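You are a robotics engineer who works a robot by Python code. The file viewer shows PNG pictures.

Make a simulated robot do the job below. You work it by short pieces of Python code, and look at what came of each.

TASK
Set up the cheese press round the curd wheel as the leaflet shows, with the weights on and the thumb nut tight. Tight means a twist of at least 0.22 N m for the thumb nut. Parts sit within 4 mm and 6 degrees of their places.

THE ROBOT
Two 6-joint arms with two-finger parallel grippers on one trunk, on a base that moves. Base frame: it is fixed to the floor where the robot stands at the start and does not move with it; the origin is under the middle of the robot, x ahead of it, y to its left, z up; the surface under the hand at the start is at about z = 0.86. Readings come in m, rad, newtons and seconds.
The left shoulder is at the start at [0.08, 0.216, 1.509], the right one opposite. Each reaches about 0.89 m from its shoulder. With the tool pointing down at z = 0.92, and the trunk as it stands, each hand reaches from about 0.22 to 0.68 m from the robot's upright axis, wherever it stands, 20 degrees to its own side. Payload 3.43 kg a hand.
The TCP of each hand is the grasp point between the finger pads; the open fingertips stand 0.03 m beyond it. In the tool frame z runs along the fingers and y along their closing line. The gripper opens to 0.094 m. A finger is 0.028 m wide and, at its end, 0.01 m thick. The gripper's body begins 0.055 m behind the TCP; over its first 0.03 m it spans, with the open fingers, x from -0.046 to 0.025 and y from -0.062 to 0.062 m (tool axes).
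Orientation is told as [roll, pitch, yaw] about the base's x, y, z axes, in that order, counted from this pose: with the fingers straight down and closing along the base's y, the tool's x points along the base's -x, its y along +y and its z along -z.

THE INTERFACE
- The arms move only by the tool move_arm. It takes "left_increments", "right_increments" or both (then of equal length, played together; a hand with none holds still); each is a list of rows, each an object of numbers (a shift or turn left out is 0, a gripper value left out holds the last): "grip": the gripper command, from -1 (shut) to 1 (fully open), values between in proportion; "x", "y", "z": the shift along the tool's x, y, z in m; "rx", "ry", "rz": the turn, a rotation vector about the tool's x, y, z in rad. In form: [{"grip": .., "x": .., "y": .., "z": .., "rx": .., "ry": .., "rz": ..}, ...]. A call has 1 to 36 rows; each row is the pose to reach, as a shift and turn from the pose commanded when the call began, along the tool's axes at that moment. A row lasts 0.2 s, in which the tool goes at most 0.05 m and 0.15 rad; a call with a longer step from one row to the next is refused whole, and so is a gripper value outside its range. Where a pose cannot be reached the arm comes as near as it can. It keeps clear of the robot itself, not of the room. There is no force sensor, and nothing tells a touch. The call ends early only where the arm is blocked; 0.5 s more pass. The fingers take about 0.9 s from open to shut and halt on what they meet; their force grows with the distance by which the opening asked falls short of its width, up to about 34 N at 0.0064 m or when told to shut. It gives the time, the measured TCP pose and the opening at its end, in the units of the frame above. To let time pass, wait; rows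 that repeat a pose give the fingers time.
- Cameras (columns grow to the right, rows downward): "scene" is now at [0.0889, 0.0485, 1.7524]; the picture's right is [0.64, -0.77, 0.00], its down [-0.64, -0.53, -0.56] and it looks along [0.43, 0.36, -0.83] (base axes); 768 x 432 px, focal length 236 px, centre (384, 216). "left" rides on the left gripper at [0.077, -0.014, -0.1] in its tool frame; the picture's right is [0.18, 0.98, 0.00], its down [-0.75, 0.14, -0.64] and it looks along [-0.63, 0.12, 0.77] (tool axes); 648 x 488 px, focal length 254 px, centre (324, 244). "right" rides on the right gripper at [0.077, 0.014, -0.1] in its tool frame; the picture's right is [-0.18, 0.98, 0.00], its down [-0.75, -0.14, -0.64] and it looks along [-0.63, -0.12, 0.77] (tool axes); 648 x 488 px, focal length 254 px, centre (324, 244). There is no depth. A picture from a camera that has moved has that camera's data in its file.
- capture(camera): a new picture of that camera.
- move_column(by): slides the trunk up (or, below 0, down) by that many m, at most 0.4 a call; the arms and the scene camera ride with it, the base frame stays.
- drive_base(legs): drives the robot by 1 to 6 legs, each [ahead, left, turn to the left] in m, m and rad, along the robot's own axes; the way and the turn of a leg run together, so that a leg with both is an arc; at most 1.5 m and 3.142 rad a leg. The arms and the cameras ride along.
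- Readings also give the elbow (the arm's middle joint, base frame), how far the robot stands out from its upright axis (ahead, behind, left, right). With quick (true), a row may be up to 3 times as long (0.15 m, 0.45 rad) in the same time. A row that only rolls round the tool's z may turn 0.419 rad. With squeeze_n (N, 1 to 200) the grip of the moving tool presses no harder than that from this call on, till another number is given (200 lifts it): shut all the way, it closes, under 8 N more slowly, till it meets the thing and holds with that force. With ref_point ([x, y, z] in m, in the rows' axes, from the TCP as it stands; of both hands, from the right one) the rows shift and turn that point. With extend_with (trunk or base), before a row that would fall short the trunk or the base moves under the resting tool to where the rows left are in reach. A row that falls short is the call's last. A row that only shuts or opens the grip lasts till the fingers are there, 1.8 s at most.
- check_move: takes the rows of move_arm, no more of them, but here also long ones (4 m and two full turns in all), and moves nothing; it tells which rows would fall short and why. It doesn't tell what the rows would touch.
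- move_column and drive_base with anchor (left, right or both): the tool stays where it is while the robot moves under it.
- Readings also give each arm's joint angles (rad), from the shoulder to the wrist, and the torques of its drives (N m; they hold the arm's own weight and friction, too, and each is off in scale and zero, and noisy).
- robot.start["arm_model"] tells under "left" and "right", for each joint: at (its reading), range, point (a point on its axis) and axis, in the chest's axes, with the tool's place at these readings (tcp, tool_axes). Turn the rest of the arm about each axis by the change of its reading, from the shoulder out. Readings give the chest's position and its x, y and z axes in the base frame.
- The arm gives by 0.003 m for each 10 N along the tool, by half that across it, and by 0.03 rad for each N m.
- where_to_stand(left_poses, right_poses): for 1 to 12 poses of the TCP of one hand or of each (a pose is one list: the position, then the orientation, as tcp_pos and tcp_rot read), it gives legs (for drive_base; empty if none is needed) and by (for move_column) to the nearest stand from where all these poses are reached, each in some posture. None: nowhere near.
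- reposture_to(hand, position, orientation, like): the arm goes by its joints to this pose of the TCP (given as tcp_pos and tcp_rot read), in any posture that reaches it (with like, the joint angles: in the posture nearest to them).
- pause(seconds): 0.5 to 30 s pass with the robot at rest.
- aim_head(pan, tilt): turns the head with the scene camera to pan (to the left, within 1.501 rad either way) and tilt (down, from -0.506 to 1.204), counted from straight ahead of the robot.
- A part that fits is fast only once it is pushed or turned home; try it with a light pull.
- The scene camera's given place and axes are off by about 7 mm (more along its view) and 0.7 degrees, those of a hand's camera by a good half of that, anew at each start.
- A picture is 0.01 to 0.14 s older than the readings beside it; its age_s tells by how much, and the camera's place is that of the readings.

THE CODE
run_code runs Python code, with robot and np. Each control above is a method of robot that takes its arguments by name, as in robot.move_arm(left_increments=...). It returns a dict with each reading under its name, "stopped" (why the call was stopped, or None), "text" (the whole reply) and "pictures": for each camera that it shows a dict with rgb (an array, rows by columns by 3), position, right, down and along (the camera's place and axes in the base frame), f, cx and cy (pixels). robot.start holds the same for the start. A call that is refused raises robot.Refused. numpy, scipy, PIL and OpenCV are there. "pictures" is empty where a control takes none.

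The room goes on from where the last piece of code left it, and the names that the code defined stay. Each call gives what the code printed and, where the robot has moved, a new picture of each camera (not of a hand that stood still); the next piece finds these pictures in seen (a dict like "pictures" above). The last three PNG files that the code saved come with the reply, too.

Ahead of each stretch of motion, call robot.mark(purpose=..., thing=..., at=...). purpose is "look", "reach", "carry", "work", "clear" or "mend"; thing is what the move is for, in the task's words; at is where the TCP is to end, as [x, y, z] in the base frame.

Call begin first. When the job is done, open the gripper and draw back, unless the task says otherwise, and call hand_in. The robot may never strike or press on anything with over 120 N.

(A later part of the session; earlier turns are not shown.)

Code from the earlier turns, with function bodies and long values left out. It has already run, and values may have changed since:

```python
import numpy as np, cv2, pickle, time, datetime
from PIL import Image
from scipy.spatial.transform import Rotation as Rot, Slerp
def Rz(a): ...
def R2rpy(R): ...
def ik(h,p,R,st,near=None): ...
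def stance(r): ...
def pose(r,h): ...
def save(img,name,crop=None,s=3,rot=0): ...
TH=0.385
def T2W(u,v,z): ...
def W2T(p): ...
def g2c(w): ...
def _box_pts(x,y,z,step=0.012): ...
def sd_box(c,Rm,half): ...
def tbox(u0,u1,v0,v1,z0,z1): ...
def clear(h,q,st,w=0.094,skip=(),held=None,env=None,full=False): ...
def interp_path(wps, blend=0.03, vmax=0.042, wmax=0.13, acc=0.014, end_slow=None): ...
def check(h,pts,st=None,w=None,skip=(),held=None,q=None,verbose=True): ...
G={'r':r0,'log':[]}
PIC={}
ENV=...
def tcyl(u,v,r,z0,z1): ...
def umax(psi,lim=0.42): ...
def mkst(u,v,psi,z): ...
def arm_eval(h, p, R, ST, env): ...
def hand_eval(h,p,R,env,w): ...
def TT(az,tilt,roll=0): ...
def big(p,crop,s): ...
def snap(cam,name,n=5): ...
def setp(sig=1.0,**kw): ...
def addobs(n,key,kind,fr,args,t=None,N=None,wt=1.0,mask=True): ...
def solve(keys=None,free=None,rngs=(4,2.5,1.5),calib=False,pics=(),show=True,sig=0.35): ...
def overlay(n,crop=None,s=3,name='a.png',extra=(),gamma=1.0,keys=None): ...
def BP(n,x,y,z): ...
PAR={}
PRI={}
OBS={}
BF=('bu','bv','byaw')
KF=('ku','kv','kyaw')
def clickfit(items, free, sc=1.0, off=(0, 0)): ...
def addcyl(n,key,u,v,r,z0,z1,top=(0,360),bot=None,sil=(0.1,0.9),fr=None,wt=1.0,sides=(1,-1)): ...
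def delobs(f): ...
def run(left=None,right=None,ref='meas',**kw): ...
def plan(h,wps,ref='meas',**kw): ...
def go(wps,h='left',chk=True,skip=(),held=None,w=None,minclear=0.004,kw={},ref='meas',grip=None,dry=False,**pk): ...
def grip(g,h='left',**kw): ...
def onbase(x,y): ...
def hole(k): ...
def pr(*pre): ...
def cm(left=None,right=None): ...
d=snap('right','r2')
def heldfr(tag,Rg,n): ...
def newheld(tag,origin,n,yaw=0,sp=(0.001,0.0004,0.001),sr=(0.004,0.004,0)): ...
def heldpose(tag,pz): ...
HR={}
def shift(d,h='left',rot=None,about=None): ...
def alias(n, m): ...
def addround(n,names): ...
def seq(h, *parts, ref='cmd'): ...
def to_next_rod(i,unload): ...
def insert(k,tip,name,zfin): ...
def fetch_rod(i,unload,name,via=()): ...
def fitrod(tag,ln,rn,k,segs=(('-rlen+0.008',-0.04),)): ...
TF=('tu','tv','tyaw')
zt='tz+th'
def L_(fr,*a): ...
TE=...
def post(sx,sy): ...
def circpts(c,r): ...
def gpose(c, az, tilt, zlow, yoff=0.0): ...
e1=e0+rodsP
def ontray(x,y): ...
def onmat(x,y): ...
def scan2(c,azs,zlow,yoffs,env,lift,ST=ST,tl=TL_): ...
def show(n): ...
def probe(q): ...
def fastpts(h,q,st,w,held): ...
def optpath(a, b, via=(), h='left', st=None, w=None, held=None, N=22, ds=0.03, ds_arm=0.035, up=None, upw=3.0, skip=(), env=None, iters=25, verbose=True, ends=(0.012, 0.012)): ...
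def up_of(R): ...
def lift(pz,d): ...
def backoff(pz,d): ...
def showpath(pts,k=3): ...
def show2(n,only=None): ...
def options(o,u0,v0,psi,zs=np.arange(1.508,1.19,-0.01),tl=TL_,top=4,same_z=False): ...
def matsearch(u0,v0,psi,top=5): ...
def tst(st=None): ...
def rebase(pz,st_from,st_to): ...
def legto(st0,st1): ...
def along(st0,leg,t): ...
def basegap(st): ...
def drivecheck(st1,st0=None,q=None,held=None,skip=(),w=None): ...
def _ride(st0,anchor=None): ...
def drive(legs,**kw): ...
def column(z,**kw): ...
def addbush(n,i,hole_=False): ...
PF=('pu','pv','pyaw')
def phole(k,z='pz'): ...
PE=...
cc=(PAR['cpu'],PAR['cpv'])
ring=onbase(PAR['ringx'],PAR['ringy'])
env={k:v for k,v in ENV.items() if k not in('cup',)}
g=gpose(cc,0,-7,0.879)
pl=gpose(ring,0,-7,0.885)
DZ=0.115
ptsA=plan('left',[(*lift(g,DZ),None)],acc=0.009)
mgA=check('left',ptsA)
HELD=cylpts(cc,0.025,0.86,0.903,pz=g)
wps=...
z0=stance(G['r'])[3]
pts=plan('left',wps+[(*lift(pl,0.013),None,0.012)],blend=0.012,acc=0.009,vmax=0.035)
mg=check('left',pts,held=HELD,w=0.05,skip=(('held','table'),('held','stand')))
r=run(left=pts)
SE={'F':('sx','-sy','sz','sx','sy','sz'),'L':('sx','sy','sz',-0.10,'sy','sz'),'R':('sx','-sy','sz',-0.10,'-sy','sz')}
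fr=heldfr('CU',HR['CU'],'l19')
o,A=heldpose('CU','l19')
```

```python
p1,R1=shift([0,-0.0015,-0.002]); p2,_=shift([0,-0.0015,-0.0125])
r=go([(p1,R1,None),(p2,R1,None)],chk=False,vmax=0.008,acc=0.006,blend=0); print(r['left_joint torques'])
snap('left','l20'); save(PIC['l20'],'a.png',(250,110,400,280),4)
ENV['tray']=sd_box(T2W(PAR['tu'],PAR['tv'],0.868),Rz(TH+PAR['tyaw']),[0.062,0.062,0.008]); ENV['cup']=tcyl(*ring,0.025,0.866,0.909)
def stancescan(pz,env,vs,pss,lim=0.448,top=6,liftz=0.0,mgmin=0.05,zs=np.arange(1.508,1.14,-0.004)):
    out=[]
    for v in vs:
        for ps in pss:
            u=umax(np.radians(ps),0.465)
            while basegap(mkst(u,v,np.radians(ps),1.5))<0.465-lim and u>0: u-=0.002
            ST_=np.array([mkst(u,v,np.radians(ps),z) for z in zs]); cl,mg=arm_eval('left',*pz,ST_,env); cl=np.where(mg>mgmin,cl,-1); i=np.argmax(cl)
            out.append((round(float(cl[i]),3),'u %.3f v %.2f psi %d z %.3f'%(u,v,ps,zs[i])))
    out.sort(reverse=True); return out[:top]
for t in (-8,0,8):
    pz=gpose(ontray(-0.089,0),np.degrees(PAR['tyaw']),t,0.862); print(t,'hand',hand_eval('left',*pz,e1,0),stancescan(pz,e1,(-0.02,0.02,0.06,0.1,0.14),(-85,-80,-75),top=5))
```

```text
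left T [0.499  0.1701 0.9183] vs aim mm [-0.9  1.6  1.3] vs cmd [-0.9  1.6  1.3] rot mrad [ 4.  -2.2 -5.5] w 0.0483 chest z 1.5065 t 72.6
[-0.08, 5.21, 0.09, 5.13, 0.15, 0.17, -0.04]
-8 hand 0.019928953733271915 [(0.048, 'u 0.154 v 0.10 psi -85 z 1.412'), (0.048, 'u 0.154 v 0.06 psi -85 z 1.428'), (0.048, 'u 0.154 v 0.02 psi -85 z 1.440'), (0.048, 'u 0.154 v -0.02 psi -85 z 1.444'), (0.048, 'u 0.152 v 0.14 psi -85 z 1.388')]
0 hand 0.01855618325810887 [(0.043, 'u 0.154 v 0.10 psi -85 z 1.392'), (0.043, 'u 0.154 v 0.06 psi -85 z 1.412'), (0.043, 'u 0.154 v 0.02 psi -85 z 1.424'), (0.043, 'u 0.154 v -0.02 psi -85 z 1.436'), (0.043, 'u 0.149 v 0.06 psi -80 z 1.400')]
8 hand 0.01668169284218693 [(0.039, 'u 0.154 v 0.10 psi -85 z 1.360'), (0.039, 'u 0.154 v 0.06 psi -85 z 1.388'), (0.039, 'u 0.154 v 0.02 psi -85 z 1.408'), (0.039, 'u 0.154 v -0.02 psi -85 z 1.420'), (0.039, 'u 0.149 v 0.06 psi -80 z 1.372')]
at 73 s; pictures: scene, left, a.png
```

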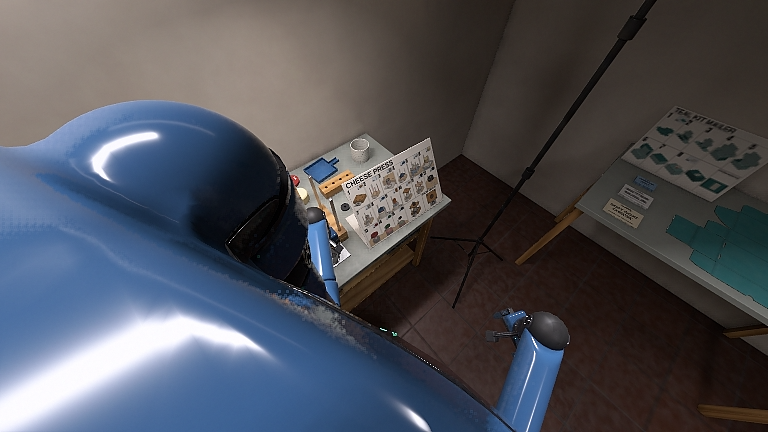

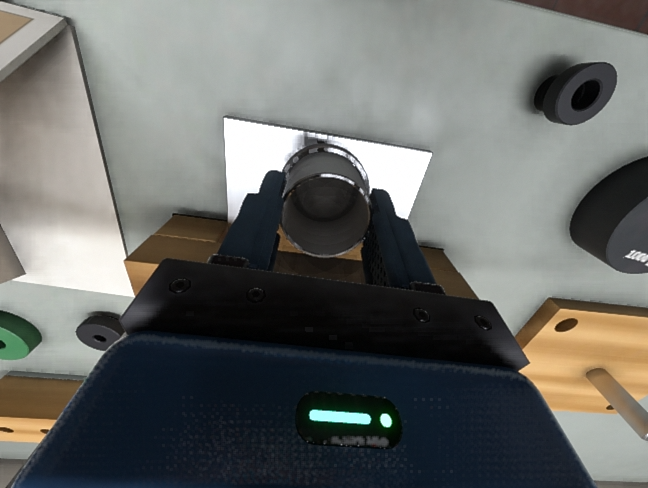

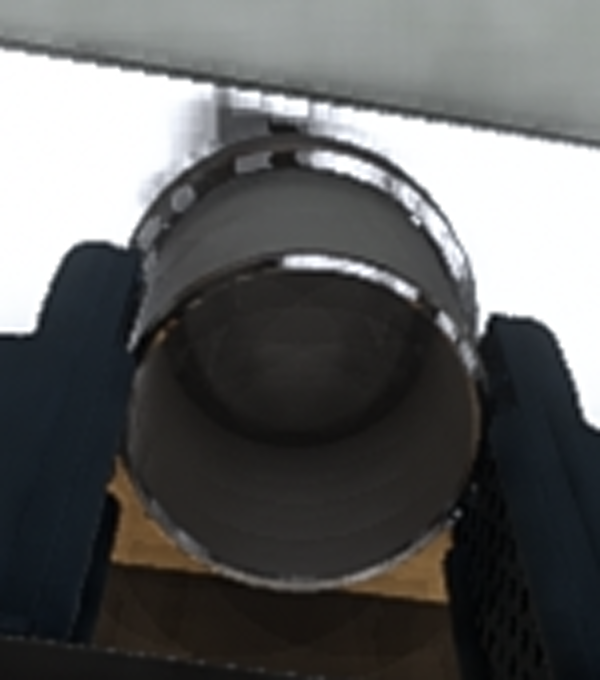

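```python
stA=mkst(0.143,0.09,np.radians(-80),1.508); print('gap',basegap(stA)); st=stance(G['r']); stA[3]=st[3]
gT=gpose(ontray(-0.089,0),np.degrees(PAR['tyaw']),0,0.862)
zs=np.arange(1.508,1.3,-0.004); cl,mg=arm_eval('left',*gT,np.array([[*stA[:3],z] for z in zs]),e1); i=np.argmax(mg>0.07); print(zs[i],cl[i],mg[i]); ZT=zs[i]
preA=(gT[0]+[0,0,stA[3]-ZT]+T2W(-0.015,0,0.012),gT[1]); preM=rebase(preA,stA,st); print(W2T(preM[0]),ik('left',*preM,st))
pc=G['cmd']['left']
wps=optpath(lift(pc,0.06),preM,via=[(T2W(0.56,0.172,1.07),TT(0,12)),(T2W(0.64,0.17,1.11),TT(10,15)),(T2W(0.76,0.15,1.09),TT(55,5))],w=0.046,ds=0.028,iters=35)
pts=seq('left',('g',g2c(0.064)),('m',[(*lift(pc,0.035),None),(*lift(pc,0.06),g2c(0.046))]+wps,dict(blend=0.012,acc=0.01,vmax=0.038)))
mg=check('left',pts,skip=('stand',)); showpath(pts,3); cm(pts); leg,cl,bg=drivecheck(stA,q=mg[3],w=0.046)
```

```text
gap 0.023
1.3639999999999999 0.03161990188695398 0.08187734041751438
[0.8157 0.1214 1.0465] (array([ 1.0859,  0.812 ,  0.7721,  0.    , -1.5841,  2.0176]), np.float64(0.25966074455277877))
optpath it 12 cost 7.85 len 0.38
left rows 23 joint margin (0.079, 8, array([ 1.0413,  0.174 ,  1.9026, -0.1014, -1.928 ,  0.4439])) max dq (0.13, 11) 
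  clear [(0.0055, 'fing', 'cup', 0), (0.0147, 'body', 'rodFR', 0), (0.0161, 'body', 'rodFL', 5), (0.0198, 'fing', 'base', 0), (0.0255, 'fing', 'table', 0)]
    [0.5   0.169 0.917] lean   7 toward -180, cam side  180
    [0.506 0.169 0.979] lean   7 toward -180, cam side  180
    [0.607 0.174 1.025] lean   1 toward   20, cam side  179
    [0.663 0.173 1.089] lean  12 toward   15, cam side -165
    [0.712 0.16  1.095] lean   9 toward   26, cam side -143
    [0.75  0.147 1.077] lean   5 toward   63, cam side -122
    [0.787 0.132 1.059] lean   2 toward   94, cam side -100
    [0.813 0.123 1.048] lean   0 toward  104, cam side  -83
    [0.816 0.121 1.046] lean   0 toward  -94, cam side  -82
every row is in reach
leg [ 0.269  0.087 -0.011] left (0.0336, 'body', 'wall', np.float64(1.0)) right (0.26, 'body', 'tripod') base 0.023
at 73 s; pictures: scene
```

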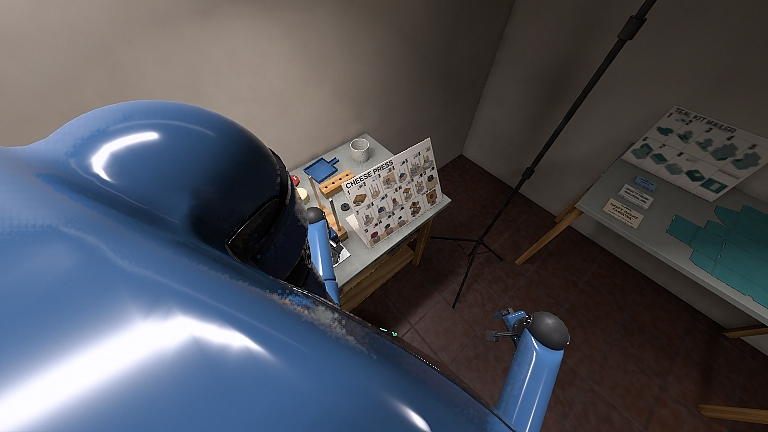

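```python
robot.mark(purpose='reach',thing='drip tray',at=gT[0].tolist())
r=run(left=pts); assert not r['stopped']
snap('left','l21')
r=drive([legto(stance(G['r']),stA)]); print('gap',basegap(stance(G['r'])))
snap('left','l22'); save(PIC['l22'],'a.png',(100,0,550,300),3)
```

```text
left T [0.8157 0.1229 1.0457] vs aim mm [-0.1  1.4 -0.8] vs cmd [-0.1  1.4 -0.8] rot mrad [ 0.7 -4.9  0.9] w 0.0455 chest z 1.5064 t 78.1
stance [  0.1409   0.0931 -80.1871   1.5064] left T [ 0.9429 -0.1343  1.046 ] vs cmd [-0.8  1.4 -0.5] [ 3.1 -7.4 -2.1] t 81.5
gap 0.026
at 81 s; pictures: scene, right, left, a.png
```

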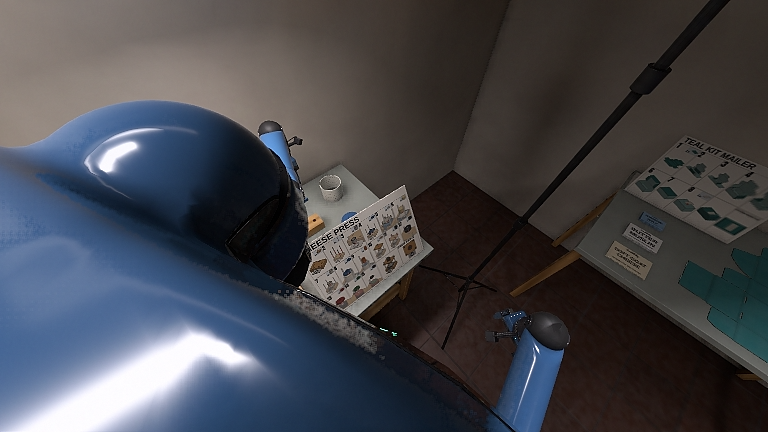

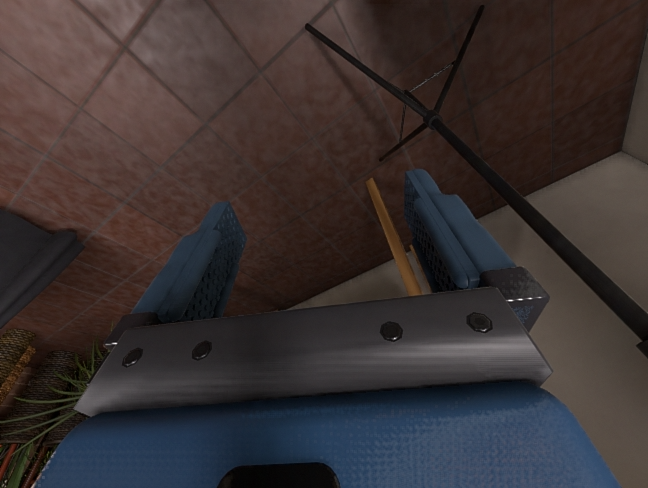

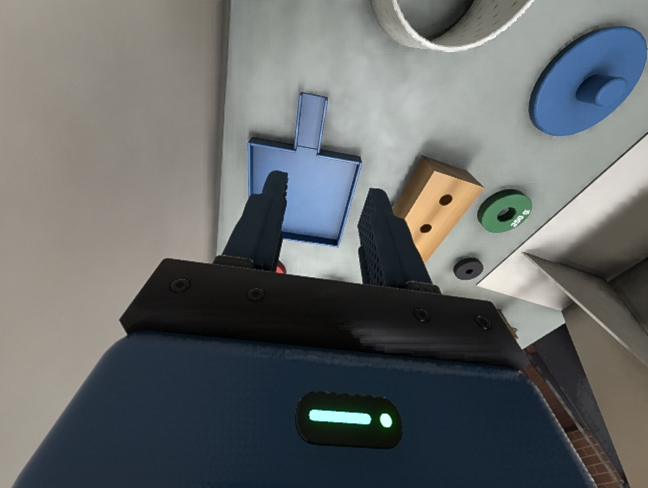

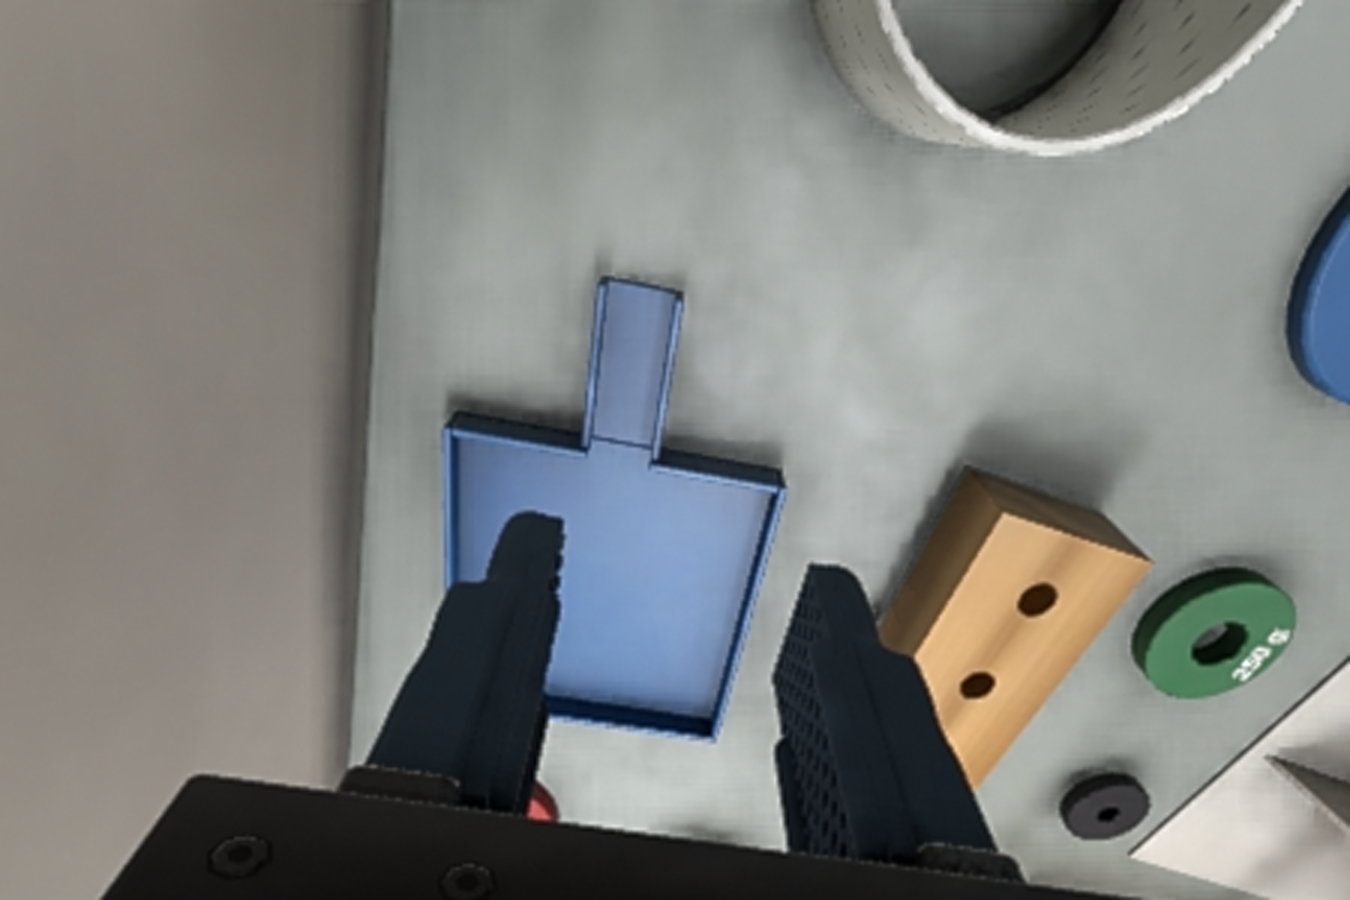

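```python
n='l22'; addround(n,('green','foll','nut'))
TE.update(spN=('-tsl','tsw',zt,'-ta','tsw',zt),spEnd=('-tsl','-tsw','tz+0.001','-tsl','tsw','tz+0.001'),frFb=('-ta','-tb','tz','-ta','-tsw','tz'),frNb=('-ta','tsw','tz','-ta','tb','tz'))
delobs(lambda k:k[1] in('trayspNb',)); PAR['tsw']=0.0125
for k in ('back','far','near','spF','spN','spEnd','frFb','frNb'): addobs(n,'tray'+k,'line',TF,TE[k],(0.1,0.9),wt=0.5 if k.endswith('b') else 1)
addobs(n,'hoop_top','arc',None,('hu','hv','hz','hR'),(110,250)); addobs(n,'rackR','line',KF,('-kx','-ky','kz','kx','-ky','kz')); addobs(n,'rackF','line',KF,('-kx','-ky','kz','-kx','ky','kz'),(0.05,0.5))
solve(calib=True,rngs=(3,2,1.5),show=False); pr('l22_','t','gr','n','fu','fv','fz','fk','fr_','hu','hv','hz','hR')
print('wall',BP(n,228,10,0.86),BP(n,217,250,0.86))
overlay(n,(220,70,400,260),5,'a.png');
```

```text
tz=0.8601(0.3)  hu=0.9043(0.3)  hv=-0.2699(0.3)  hz=0.9444(0.3)  hR=0.0481(0.1)  gru=0.6950(0.2)  grv=-0.1112(0.2)  grz=0.8739(0.3)  grr=0.0289(0.1)  nu=0.6735(0.2)  nv=-0.0114(0.2)  nz=0.8743(0.4)  nr=0.0199(0.1)  nh=0.0050(0.1)  fu=0.7238(0.3)  fv=-0.2473(0.3)  fz=0.8700(0.4)  fr_=0.0435(0.1)  fkr=0.0107(0.0)  fkz=0.8960(0.3)  tu=0.9491(0.3)  tv=-0.0481(0.2)  ta=0.0615(0.1)  tb=0.0614(0.2)  th=0.0167(0.3)  tsw=0.0115(0.1)  tsl=0.1071(10.0)  tyaw=1.7114(1.4)  l22_0=0.0002(0.4)  l22_1=-0.0001(0.3)  l22_2=-0.0001(0.2)  l22_3=0.0005(0.8)  l22_4=-0.0007(0.8)  l22_5=-0.0000(0.6)
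wall [ 1.0528 -0.1975  0.86  ] [1.0472 0.0838 0.86  ]
at 81 s; pictures: a.png
```

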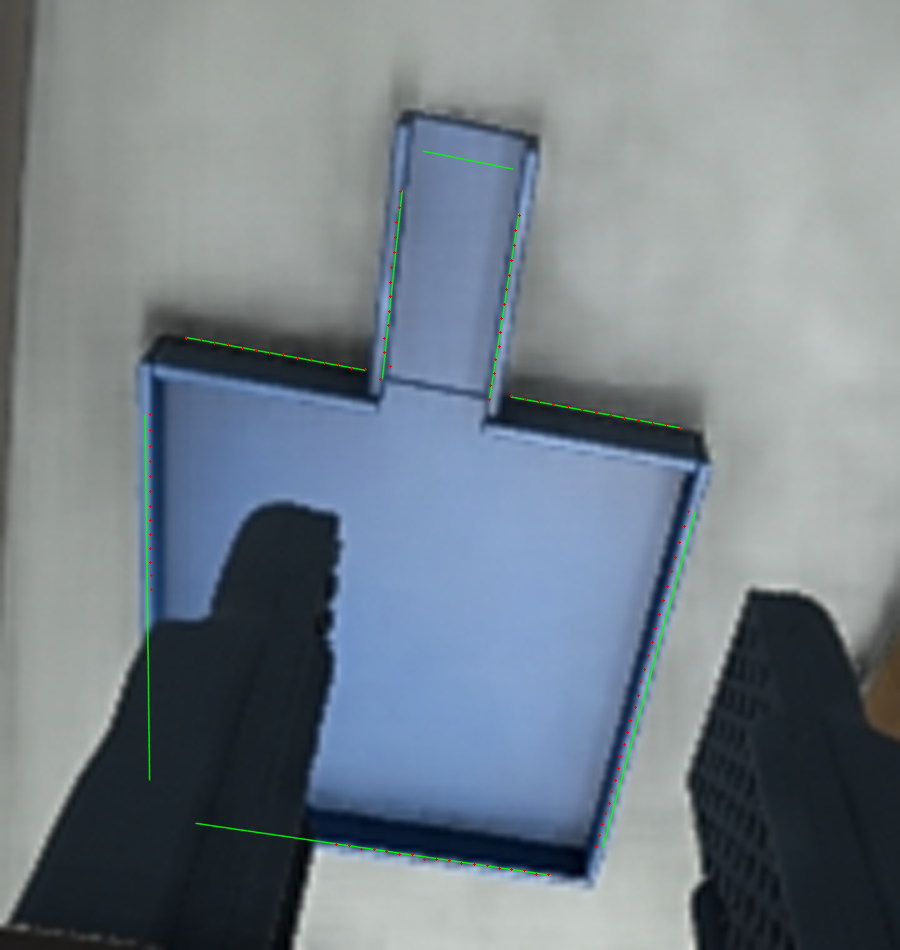

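```python
A=(5,(220,70)); B=(5,(290,60))
clickfit([('l22',L_(TF,*TE['far']),[(139.5,362),(139,620)],*A),('l22',L_(TF,*TE['near']),[(712,467),(597,883)],*A),('l22',L_(TF,*TE['back']),[(595,887),(315,848)],*A),('l22',L_(TF,*TE['frF']),[(150,363),(376,399)],*A),('l22',L_(TF,*TE['frN']),[(490,421),(704,459)],*A),('l22',L_(TF,*TE['frFb']),[(170,335),(368,370)],*A),('l22',L_(TF,*TE['frNb']),[(505,396),(700,431)],*A),('l22',L_(TF,*TE['spF']),[(398,125),(370,365)],*A),('l22',L_(TF,*TE['spN']),[(540,145),(503,400)],*A),('l22',L_(TF,*TE['spEnd']),[(410,112),(533,136)],*A),
('l12',L_(TF,*TE['back']),[(749,192),(579,531)],*B),('l12',L_(TF,*TE['far']),[(577,532),(275,504)],*B),('l12',L_(TF,*TE['nearb']),[(310,96),(742,132)],*B),('l12',L_(TF,*TE['near']),[(310,155),(745,188)],*B)],['tu','tv','tyaw','ta','tb','th','tsw','tsl'])
delobs(lambda k:k[1].startswith('tray'))
setp(0.005,cx_=0.064,cy_=0.064,ch=0.006)
CE={'L':(-0.018,'cy_','bz',0.018,'cy_','bz'),'R':(-0.018,'-cy_','bz',0.018,'-cy_','bz'),'B':('cx_',-0.018,'bz','cx_',0.018,'bz')}
addobs('r2','clL','line',BF,CE['L']); addobs('r2','clB','line',BF,CE['B']); addobs('l1','clR','line',BF,CE['R']); addobs('l13','clR','line',BF,CE['R']); addobs('l13','clB','line',BF,CE['B']); addobs('l11','clR','line',BF,CE['R']); addobs('l11','clB','line',BF,CE['B']); addobs('l14','clR','line',BF,CE['R']); addobs('l14','clB','line',BF,CE['B'])
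solve(lambda k:k[1].startswith('cl'),free=['cx_','cy_'],rngs=(1.5,1.2))
print({k:round(float(np.median(o['res'])),2) for k,o in OBS.items() if k[1].startswith('cl') and len(o['res'])})
```

```text
{'tu': 0.9491, 'tv': -0.0475, 'tyaw': 1.7123, 'ta': 0.0622, 'tb': 0.0621, 'th': 0.0182, 'tsw': 0.0138, 'tsl': 0.1141} max res 0.7
edges 97 median |res| px 0.08 bad: []
cx_=0.0651(0.1)  cy_=0.0650(0.1)
{('r2', 'clL'): 0.18, ('r2', 'clB'): -0.23, ('l1', 'clR'): 0.06, ('l13', 'clR'): 0.32, ('l13', 'clB'): -0.04, ('l11', 'clR'): -0.42, ('l11', 'clB'): 0.08, ('l14', 'clR'): 0.07, ('l14', 'clB'): 0.08}
at 81 s; pictures: none, as the robot has not moved
```

```python
gT=gpose(ontray(-0.089,0),np.degrees(PAR['tyaw']),0,0.863); st=stance(G['r'])
cl,mg=arm_eval('left',*gT,np.array([[*st[:3],z] for z in zs]),e1); i=np.argmax(mg>0.07); ZT=zs[i]; print(ZT,cl[i],mg[i]); z0=st[3]
ENV['wall']=tbox(1.052,1.3,-2,2,0,2.5); del ENV['tray']
pts=plan('left',[(*lift(gT,z0-ZT),None)],acc=0.008); mgA=check('left',pts); stL=st.copy(); stL[3]=ZT; print(clear('left',mgA[3],stL,0.046,skip=(('fing','table'),),full=True)[:4])
r=run(left=pts); column(ZT); d=W2T(pose(G['r'],'left')[0]-gT[0]); print('off mm',np.round(d*1000,1)); assert np.abs(d[:2]).max()<0.004 and abs(d[2])<0.003
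r=grip(-1); assert 0.024<r['left_gripper_width']<0.030
snap('left','l23')
robot.mark(purpose='carry',thing='drip tray',at=T2W(*onbase(-0.089,0),0.951).tolist())
column(1.508); snap('left','l24')
Image.fromarray(np.hstack([big(PIC[m],(170,130,490,330),2.6) for m in ('l23','l24')])).save('a.png')
```

```text
1.3599999999999999 0.031060125668859302 0.07634055815150753
left rows 3 joint margin (0.076, 2, array([ 1.0951,  0.9314,  0.5162, -0.    , -1.4476,  2.0167])) max dq (0.11, 1) 
  clear [(0.0254, 'body', 'wall', 2), (0.0373, 'cam', 'wall', 2), (0.0453, 'wrist', 'wall', 2), (0.05, 'fing', 'wall', 2), (0.0503, 'fore', 'wall', 2)]
[(0.0254, 'body', 'wall'), (0.0312, 'upper', 'leaflet'), (0.0373, 'cam', 'wall'), (0.0403, 'elbow', 'leaflet')]
left T [ 0.961  -0.1333  1.0395] vs aim mm [-0.7  2.4  0.1] vs cmd [-0.7  2.4  0.1] rot mrad [ 2.9 -6.7 -5.3] w 0.0455 chest z 1.506 t 82.8
stance [  0.1408   0.0941 -80.1822   1.3597] left T [ 0.9617 -0.1305  0.8939] vs cmd [-1.8  5.3  0.8] [ 3.5 -6.1 -5.4] t 85.2
off mm [-0.   5.1  0.9]
Traceback (most recent call last):
  File "code82", line 5, in <module>
    r=run(left=pts); column(ZT); d=W2T(pose(G['r'],'left')[0]-gT[0]); print('off mm',np.round(d*1000,1)); assert np.abs(d[:2]).max()<0.004 and abs(d[2])<0.003
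                                                                                                                 ^^^^^^^^^^^^^^^^^^^^^^^^^^^^^^^^^^^^^^^^^^^^^
AssertionError
at 85 s; pictures: scene, right, left
```

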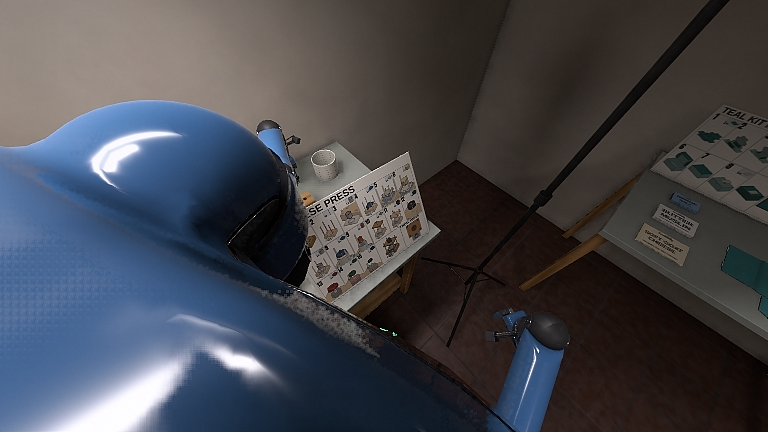

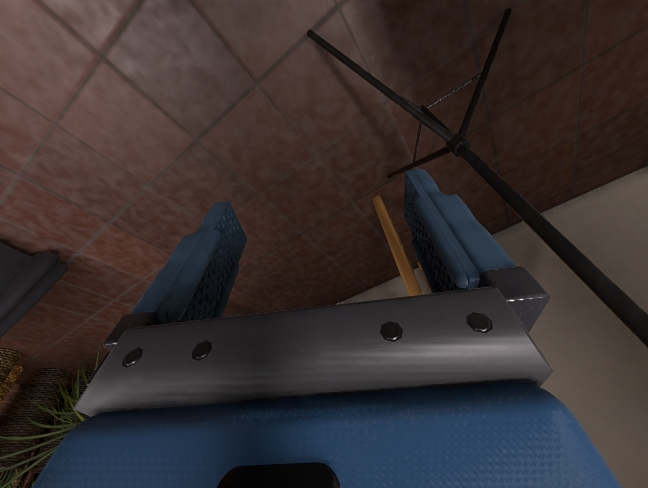

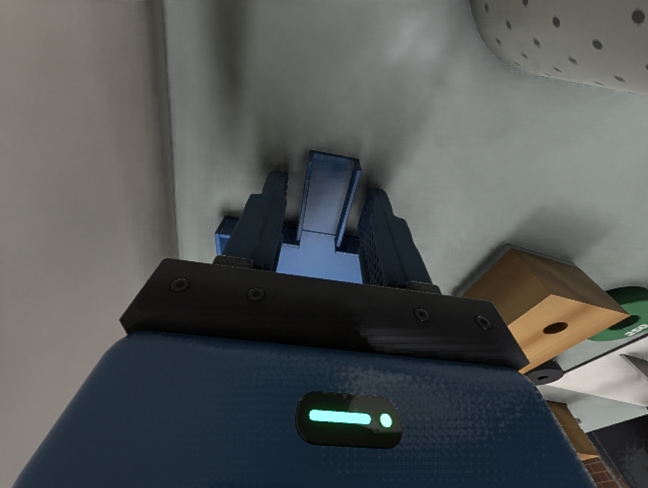

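```python
p1,R1=shift([0.0005,-0.004,0])
r=run(left=[(p1,R1,None),(p1,R1,-1)]); assert 0.024<r['left_gripper_width']<0.030
snap('left','l23')
robot.mark(purpose='carry',thing='drip tray',at=T2W(*onbase(-0.089,0),0.951).tolist())
column(1.508); snap('left','l24')
Image.fromarray(np.hstack([big(PIC[m],(190,130,450,300),3.2) for m in ('l23','l24')])).save('a.png')
```

```text
left T [ 0.9632 -0.1375  0.8934] vs aim mm [-0.8  2.3  0.3] vs cmd [-0.8  2.3  0.3] rot mrad [-0.3 -5.1 -0.3] w 0.0273 chest z 1.3596 t 86.2
stance [  0.1407   0.0938 -80.1822   1.5082] left T [ 0.9615 -0.1369  1.0396] vs cmd [-2.4  3.1 -2.1] [ 0.8 -5.3 -0.3] t 88.5
at 89 s; pictures: scene, right, left, a.png
```

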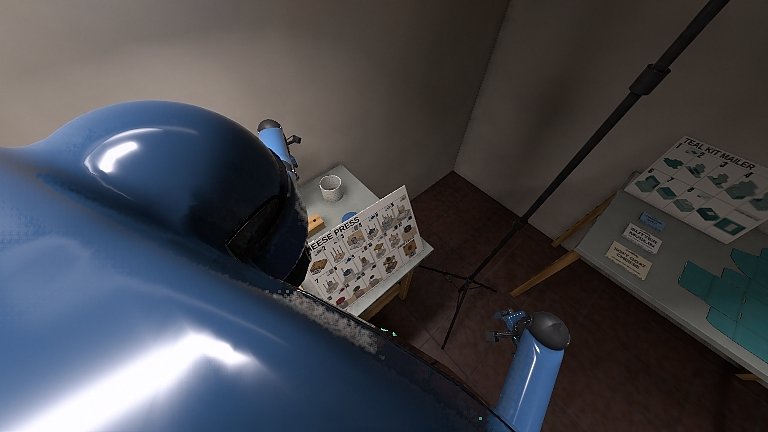

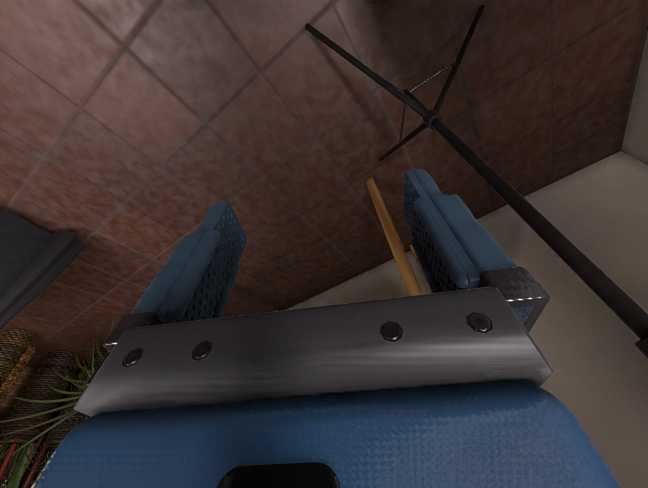

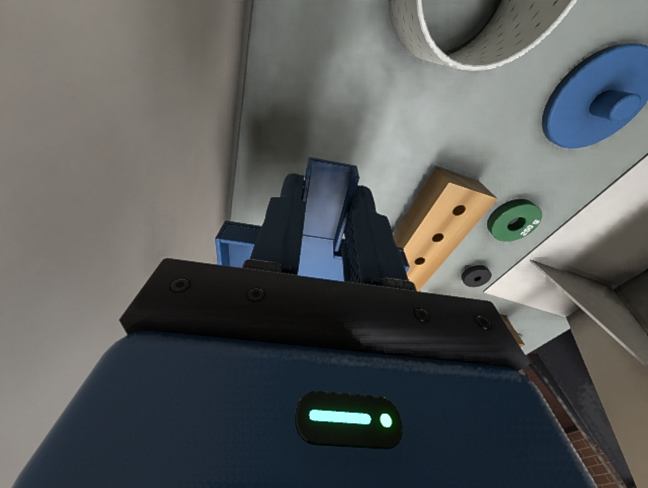

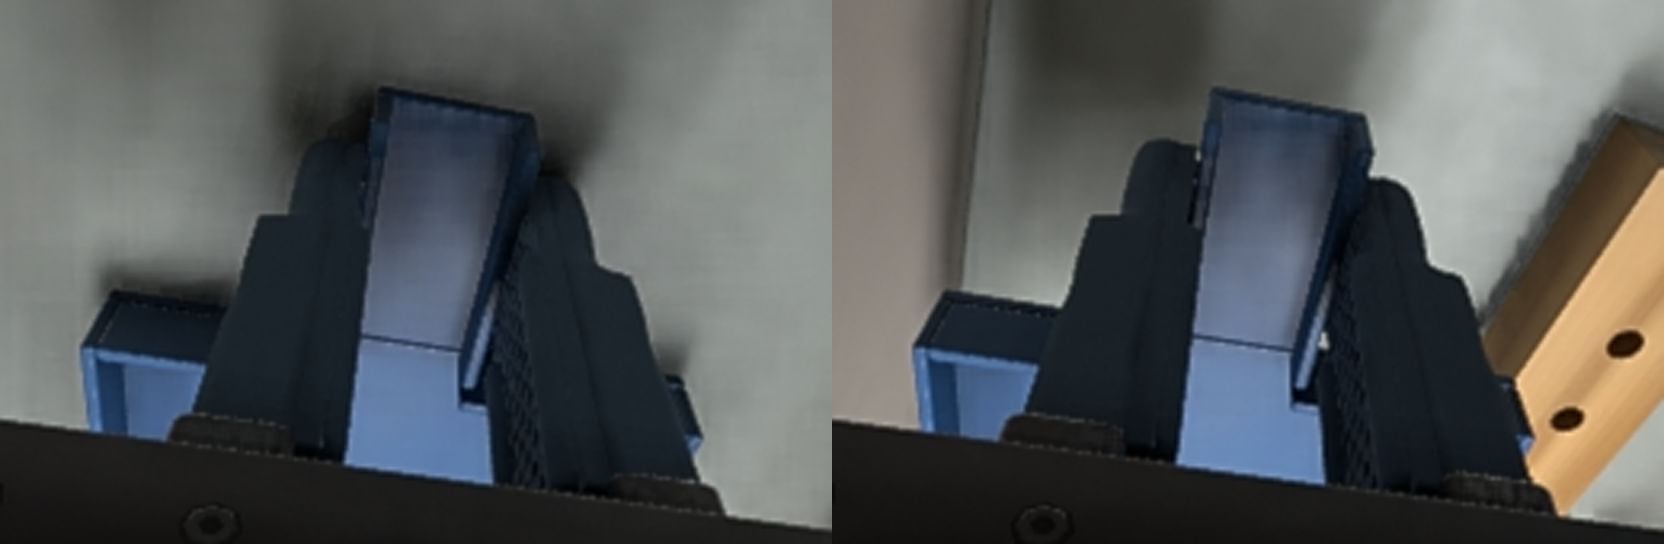

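```python
def boxpts_on(pz,fr_uvyaw,x,y,z,step=0.015):
    X=_box_pts(x,y,z,step)@Rz(TH+fr_uvyaw[2]).T+T2W(fr_uvyaw[0],fr_uvyaw[1],0); return (X-pz[0])@pz[1]
pz=PIC['l23']['tcp']; tf=(PAR['tu'],PAR['tv'],PAR['tyaw'])
HELD=np.vstack([boxpts_on(pz,tf,(-0.0625,0.0625),(-0.0625,0.0625),(0.86,0.878)),boxpts_on(pz,tf,(-0.114,-0.0625),(-0.014,0.014),(0.86,0.876))])
newheld('TR',(PAR['tu'],PAR['tv'],PAR['tz']),'l23',yaw=PAR['tyaw'],sp=(0.002,0.002,0.001),sr=(0.004,0.004,0.015))
fr=heldfr('TR',HR['TR'],'l24'); A=(3.2,(190-260,130))
clickfit([('l24',L_(fr,'-ta','-tb',0,'-ta','-tsw',0),[(945,290),(1055,306)],*A),('l24',L_(fr,'-ta','-tb','th','-ta','-tsw','th'),[(916,346),(1035,364)],*A),('l24',L_(fr,'-ta','-tb',0,'-ta','-tb','th'),[(944,291),(913,346)],*A),('l24',L_(fr,'-ta','-tb','th','ta','-tb','th'),[(913,350),(919,425)],*A),('l24',L_(fr,'-ta','tb',0,'-ta','tb','th'),[(1513,379),(1534,438)],*A),('l24',L_(fr,'-tsl','-tsw',0,'-tsl','tsw',0),[(1215,87),(1363,114)],*A)],['TR'+k for k in 'xyzc'])
def tool_for(tag,origin,yaw,R_hint=None):
    # tool pose that puts the held thing's origin at origin (table coordinates), upright, with that yaw
    A=HR[tag]@Rot.from_rotvec([PAR[tag+k] for k in 'abc']).as_matrix(); R=Rz(TH+yaw)@A.T
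    return T2W(*origin)-R@[PAR[tag+k] for k in 'xyz'],R
pl=tool_for('TR',(PAR['bu'],PAR['bv'],PAR['bz']),PAR['byaw']); print(W2T(pl[0]),R2rpy(pl[1])-[0,0,TH])
stM=mkst(0.01,0.34,np.radians(-80),1.508); leg,cl,bg=drivecheck(stM,held=HELD); a=rebase(G['cmd']['left'],stance(G['r']),stM)
wps=optpath(a,lift(pl,0.035),via=[(T2W(0.79,0.16,1.04),TT(35,0)),(T2W(0.74,0.174,1.035),TT(1,0)),(T2W(0.57,0.171,1.01),TT(1,0))],st=stM,held=HELD,w=0.027,up=up_of(pl[1]),upw=3,ds=0.025,iters=35)
pts=interp_path([(*a,None)]+wps+[(*lift(pl,0.012),None,0.012)],blend=0.012,acc=0.009,vmax=0.035); check('left',pts,st=stM,held=HELD,w=0.027); showpath(pts,3)
```

```text
{'TRx': -0.0917, 'TRy': 0.0003, 'TRz': 0.0342, 'TRc': 0.0083} max res 0.8
[0.5338 0.1711 0.9517] [-0.0057 -0.0002  0.0079]
leg [-0.265 -0.086  0.003] left (0.0253, 'body', 'wall', np.float64(0.0)) right (0.2657, 'body', 'tripod') base 0.026
optpath it 10 cost 15.84 len 0.34
left rows 24 joint margin (0.058, 0, array([ 1.0903,  0.9512,  0.4794, -0.0003, -1.4303,  1.9833])) max dq (0.14, 15) 
  clear [(0.0053, 'held', 'cleats', 23), (0.0096, 'fing', 'cleats', 23), (0.0113, 'held', 'base', 23), (0.0145, 'fing', 'base', 23), (0.0157, 'held', 'rodBL', 18)]
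    [0.833 0.11  1.042] lean   0 toward   20, cam side  -84
    [0.825 0.123 1.046] lean   0 toward   -7, cam side -101
    [0.812 0.14  1.051] lean   0 toward  -29, cam side -122
    [0.798 0.156 1.054] lean   0 toward  -75, cam side -144
    [0.777 0.167 1.049] lean   0 toward  -76, cam side -166
    [0.701 0.173 1.028] lean   1 toward   -5, cam side -179
    [0.603 0.169 1.006] lean   2 toward  -34, cam side -177
    [0.535 0.171 0.984] lean   0 toward  -82, cam side -180
    [0.534 0.171 0.964] lean   0 toward  -88, cam side -180
at 89 s; pictures: none, as the robot has not moved
```

```python
r=drive([leg]); 
def resync(h='left'):
    # take out a steady offset between the tracked command and the readings
    p,R=pose(G['r'],h); pc,Rc=G['cmd'][h]; G['cmd'][h]=(pc+(p-pc)*0.6,Rot.from_rotvec(Rot.from_matrix(R@Rc.T).as_rotvec()*0.6).as_matrix()@Rc)
resync()
wps=optpath(G['cmd']['left'],lift(pl,0.035),via=[(T2W(0.79,0.16,1.04),TT(35,0)),(T2W(0.74,0.174,1.035),TT(1,0)),(T2W(0.57,0.171,1.01),TT(1,0))],held=HELD,w=0.027,up=up_of(pl[1]),upw=3,ds=0.025,iters=35)
pts=plan('left',wps+[(*lift(pl,0.012),None,0.012)],blend=0.012,acc=0.009,vmax=0.033); mg=check('left',pts,held=HELD,w=0.027); assert mg[0]>0.04 and mg[1]>0.004; cm(pts)
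r=run(left=pts); snap('left','l25'); save(PIC['l25'],'a.png',(100,60,560,340),3.5)
```

```text
stance [  0.0064   0.3396 -79.796    1.508 ] left T [0.8319 0.1126 1.0423] vs cmd [0.8 1.3 0.8] [-0.4 -7.2 -0.1] t 91.0
optpath it 11 cost 15.85 len 0.34
left rows 24 joint margin (0.067, 0, array([ 1.0923,  0.942 ,  0.4989,  0.0002, -1.4368,  1.978 ])) max dq (0.17, 14) 
  clear [(0.0053, 'held', 'cleats', 23), (0.0096, 'fing', 'cleats', 23), (0.0113, 'held', 'base', 23), (0.0145, 'fing', 'base', 23), (0.016, 'held', 'rodFL', 22)]
every row is in reach
left T [0.5367 0.1732 0.9631] vs aim mm [ 3.   2.1 -0.6] vs cmd [ 3.   2.1 -0.6] rot mrad [ 0.7 -1.8 -2.9] w 0.0272 chest z 1.508 t 97.0
at 97 s; pictures: scene, right, left, a.png
```

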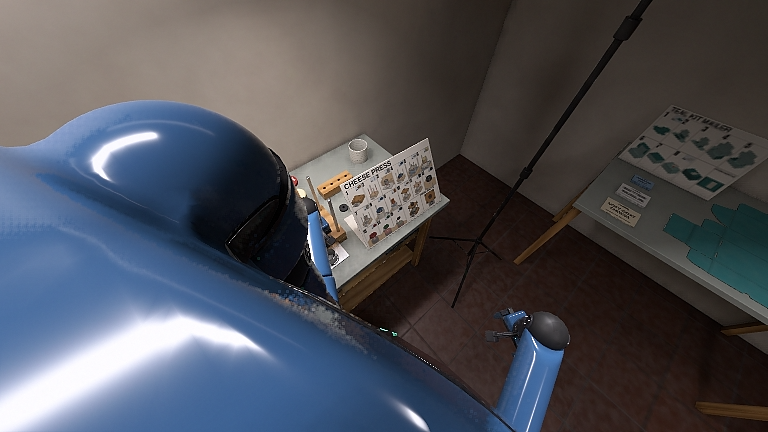

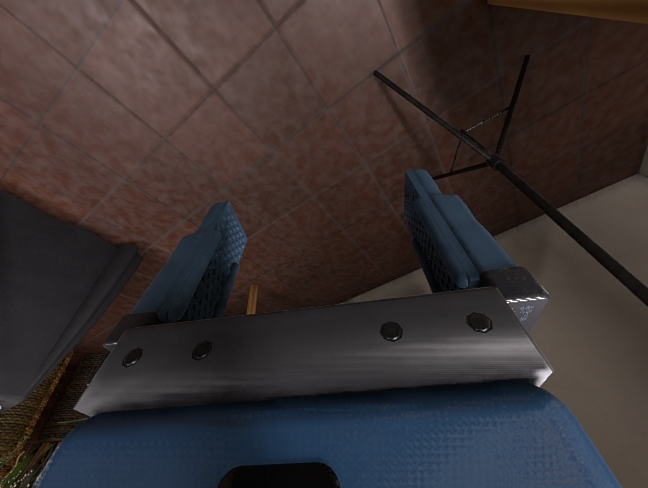

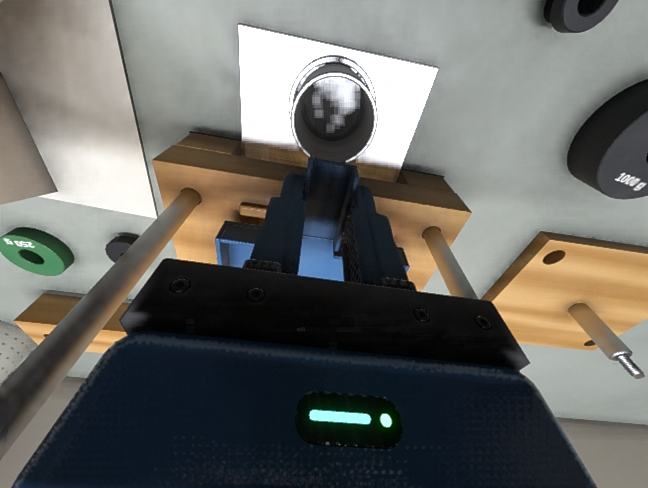

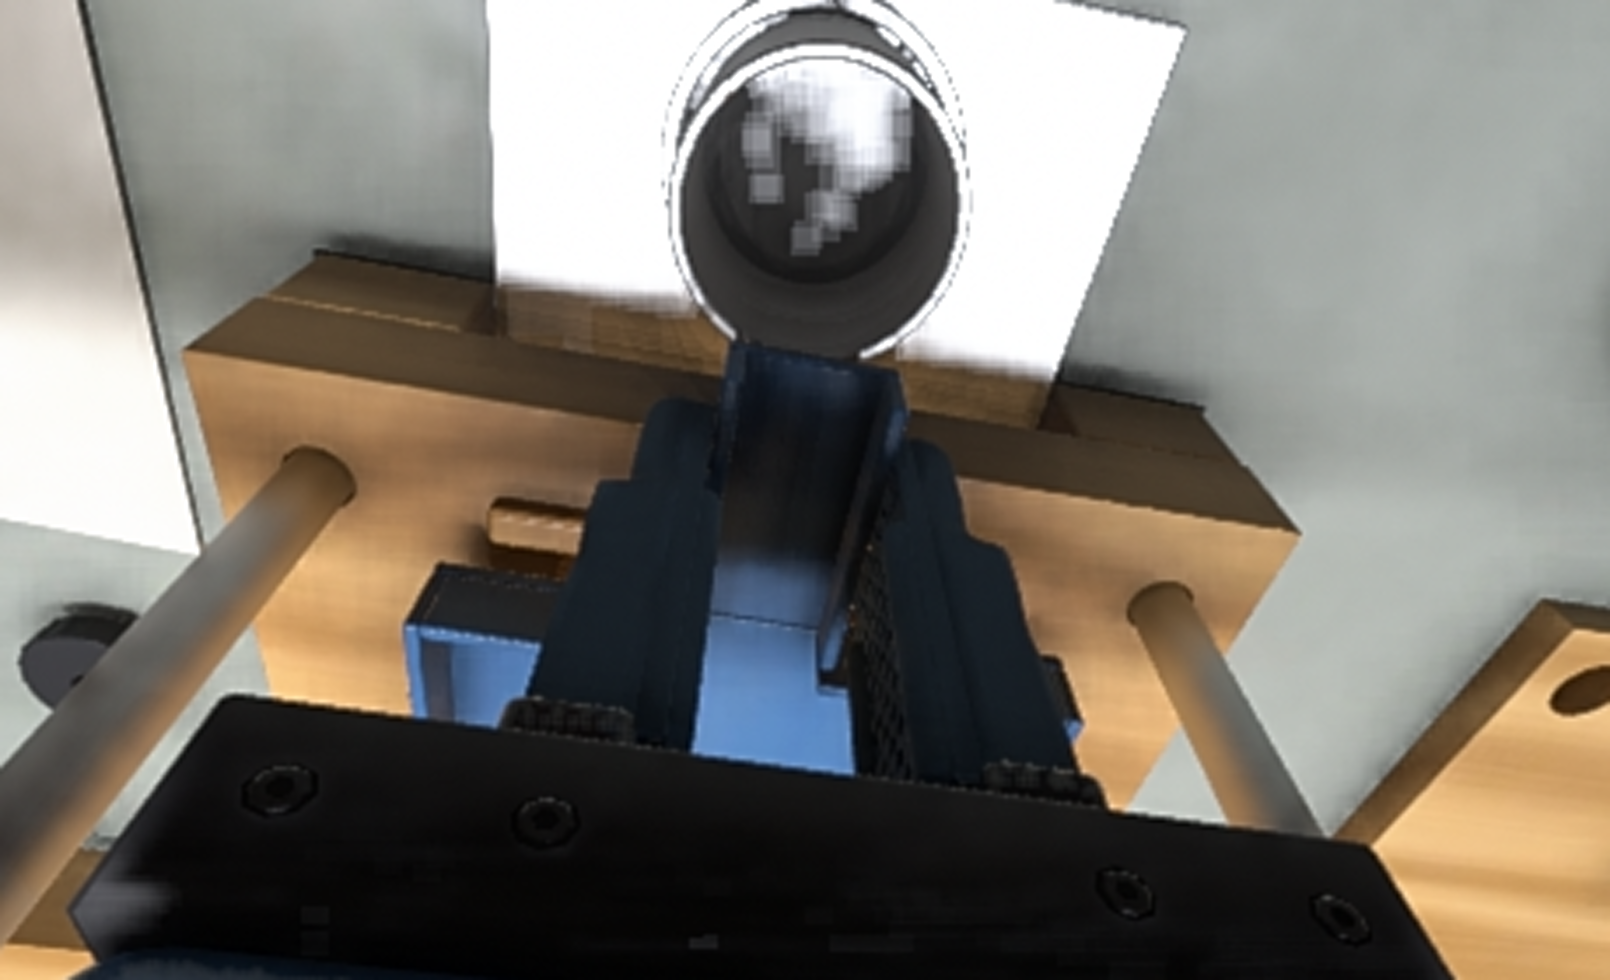

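```python
def regbase(n,items):
    E={'F':('-bx','-by','bz','-bx','by','bz'),'B':('bx','-by','bz','bx','by','bz'),'R':('-bx','-by','bz','bx','-by','bz'),'L':('-bx','by','bz','bx','by','bz'),'vFL':('-bx','by','tz','-bx','by','bz'),'vFR':('-bx','-by','tz','-bx','-by','bz')}
    for k in items:
        k,t=k if isinstance(k,tuple) else (k,None)
        if k.startswith('st'): addobs(n,k,'line',BF,SE[k[2:]],t)
        else: addobs(n,'base'+k,'line',BF,E[k],t)
def register(n,free=(),rngs=(4,2.5,1.5)):
    for i in range(6): PRI['%s_%d'%(n,i)]=(0.,0.001 if i<3 else 0.0015)
    solve(lambda k:k[0]==n,free=list(free),pics=[n],rngs=rngs); pr(n+'_')
n='l25'; regbase(n,['F',('R',(0.02,0.13)),('L',(0.02,0.15)),'vFL','vFR','stF',('stL',(0.05,0.8)),('stR',(0.05,0.8))]); addobs(n,'phFR',*phole('FR')); addround(n,('green',))
setp(0.003,cqx=PAR['ringx'],cqy=0.0,cqz=0.908); addobs(n,'cupP','arc',BF,('cqx','cqy','cqz','cpr-0.0015'),(-140,140))
register(n,['cqx','cqy','cqz'])
o,A_=heldpose('TR',n); o=W2T(o); yaw=np.arctan2(A_[1,0],A_[0,0])-TH; print('tray',o,'off mm',np.round((o-[PAR['bu'],PAR['bv'],PAR['bz']])*1000,1),'yaw off',yaw-PAR['byaw'],'lean',W2T(A_[:,2]))
```

```text
edges 332 median |res| px 0.24 bad: []
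cqx=-0.1290(0.1)  cqy=0.0001(0.1)  cqz=0.9112(0.6)
l25_0=-0.0010(0.1)  l25_1=-0.0007(0.1)  l25_2=-0.0002(0.1)  l25_3=-0.0015(0.6)  l25_4=0.0022(0.6)  l25_5=-0.0002(0.3)
tray [0.6272 0.1735 0.9286] off mm [ 1.7  1.6 11.1] yaw off -0.0026700404081290534 lean [0.0006 0.0002 1.    ]
at 97 s; pictures: none, as the robot has not moved
```

```python
p1,R1=shift([-0.0018,-0.0018,-0.002]); p2,_=shift([-0.0018,-0.0018,-0.0128])
r=go([(p1,R1,None),(p2,R1,None)],chk=False,vmax=0.008,acc=0.006,blend=0); print(r['left_joint torques'])
snap('left','l26'); n='l26'; regbase(n,['F',('R',(0.02,0.13)),('L',(0.02,0.15)),'vFL','vFR','stF',('stL',(0.05,0.8)),('stR',(0.05,0.8))]); addobs(n,'phFR',*phole('FR')); addround(n,('green',)); register(n)
o,A_=heldpose('TR',n); o=W2T(o); yaw=np.arctan2(A_[1,0],A_[0,0])-TH; print('tray off mm',np.round((o-[PAR['bu'],PAR['bv'],PAR['bz']])*1000,1),'yaw off',yaw-PAR['byaw'])
tl=[-35,-25,-12,12,25,30,35,40]; zs=np.arange(1.508,1.25,-0.01); my=np.degrees(PAR['myaw']); t_=tst(); matsearch(t_[0],t_[1],t_[2],top=8)
```

```text
left T [0.5339 0.1705 0.9519] vs aim mm [1.9 1.2 1. ] vs cmd [1.9 1.2 1. ] rot mrad [-1.3 -4.9  0.1] w 0.0272 chest z 1.5081 t 98.0
[-0.33, 5.35, 0.26, 5.23, 0.09, -0.1, -0.12]
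edges 293 median |res| px 0.21 bad: []

l26_0=-0.0009(0.1)  l26_1=0.0009(0.1)  l26_2=-0.0001(0.1)  l26_3=0.0002(0.6)  l26_4=0.0037(0.6)  l26_5=-0.0012(0.3)
tray off mm [-0.3  0.6  0.3] yaw off -0.00030178701884485057
0.010949993185589826
   0.33749261865889085
   -79.80388233488868
   tilt 40 rel -90 pick BL az -45 0.060@1.40 place FL az 45 0.036@1.51
   tilt 35 rel 30 pick FR az -105 0.021@1.36 place BR az -15 0.027@1.51
   tilt 35 rel -90 pick BL az -45 0.051@1.39 place FL az 45 0.021@1.51
   tilt 35 rel -15 pick BR az -60 0.019@1.37 place BL az 30 0.024@1.51
   tilt 40 rel 30 pick FR az -105 0.018@1.33 place BR az -15 0.022@1.51
   tilt 30 rel 30 pick FR az -105 0.018@1.38 place BR az -15 0.026@1.51
   tilt 40 rel 90 pick FR az -45 0.017@1.28 place FR az -45 0.035@1.32
   tilt -35 rel 165 pick BR az 120 0.019@1.37 place BL az -150 0.017@1.51
at 98 s; pictures: scene, left
```

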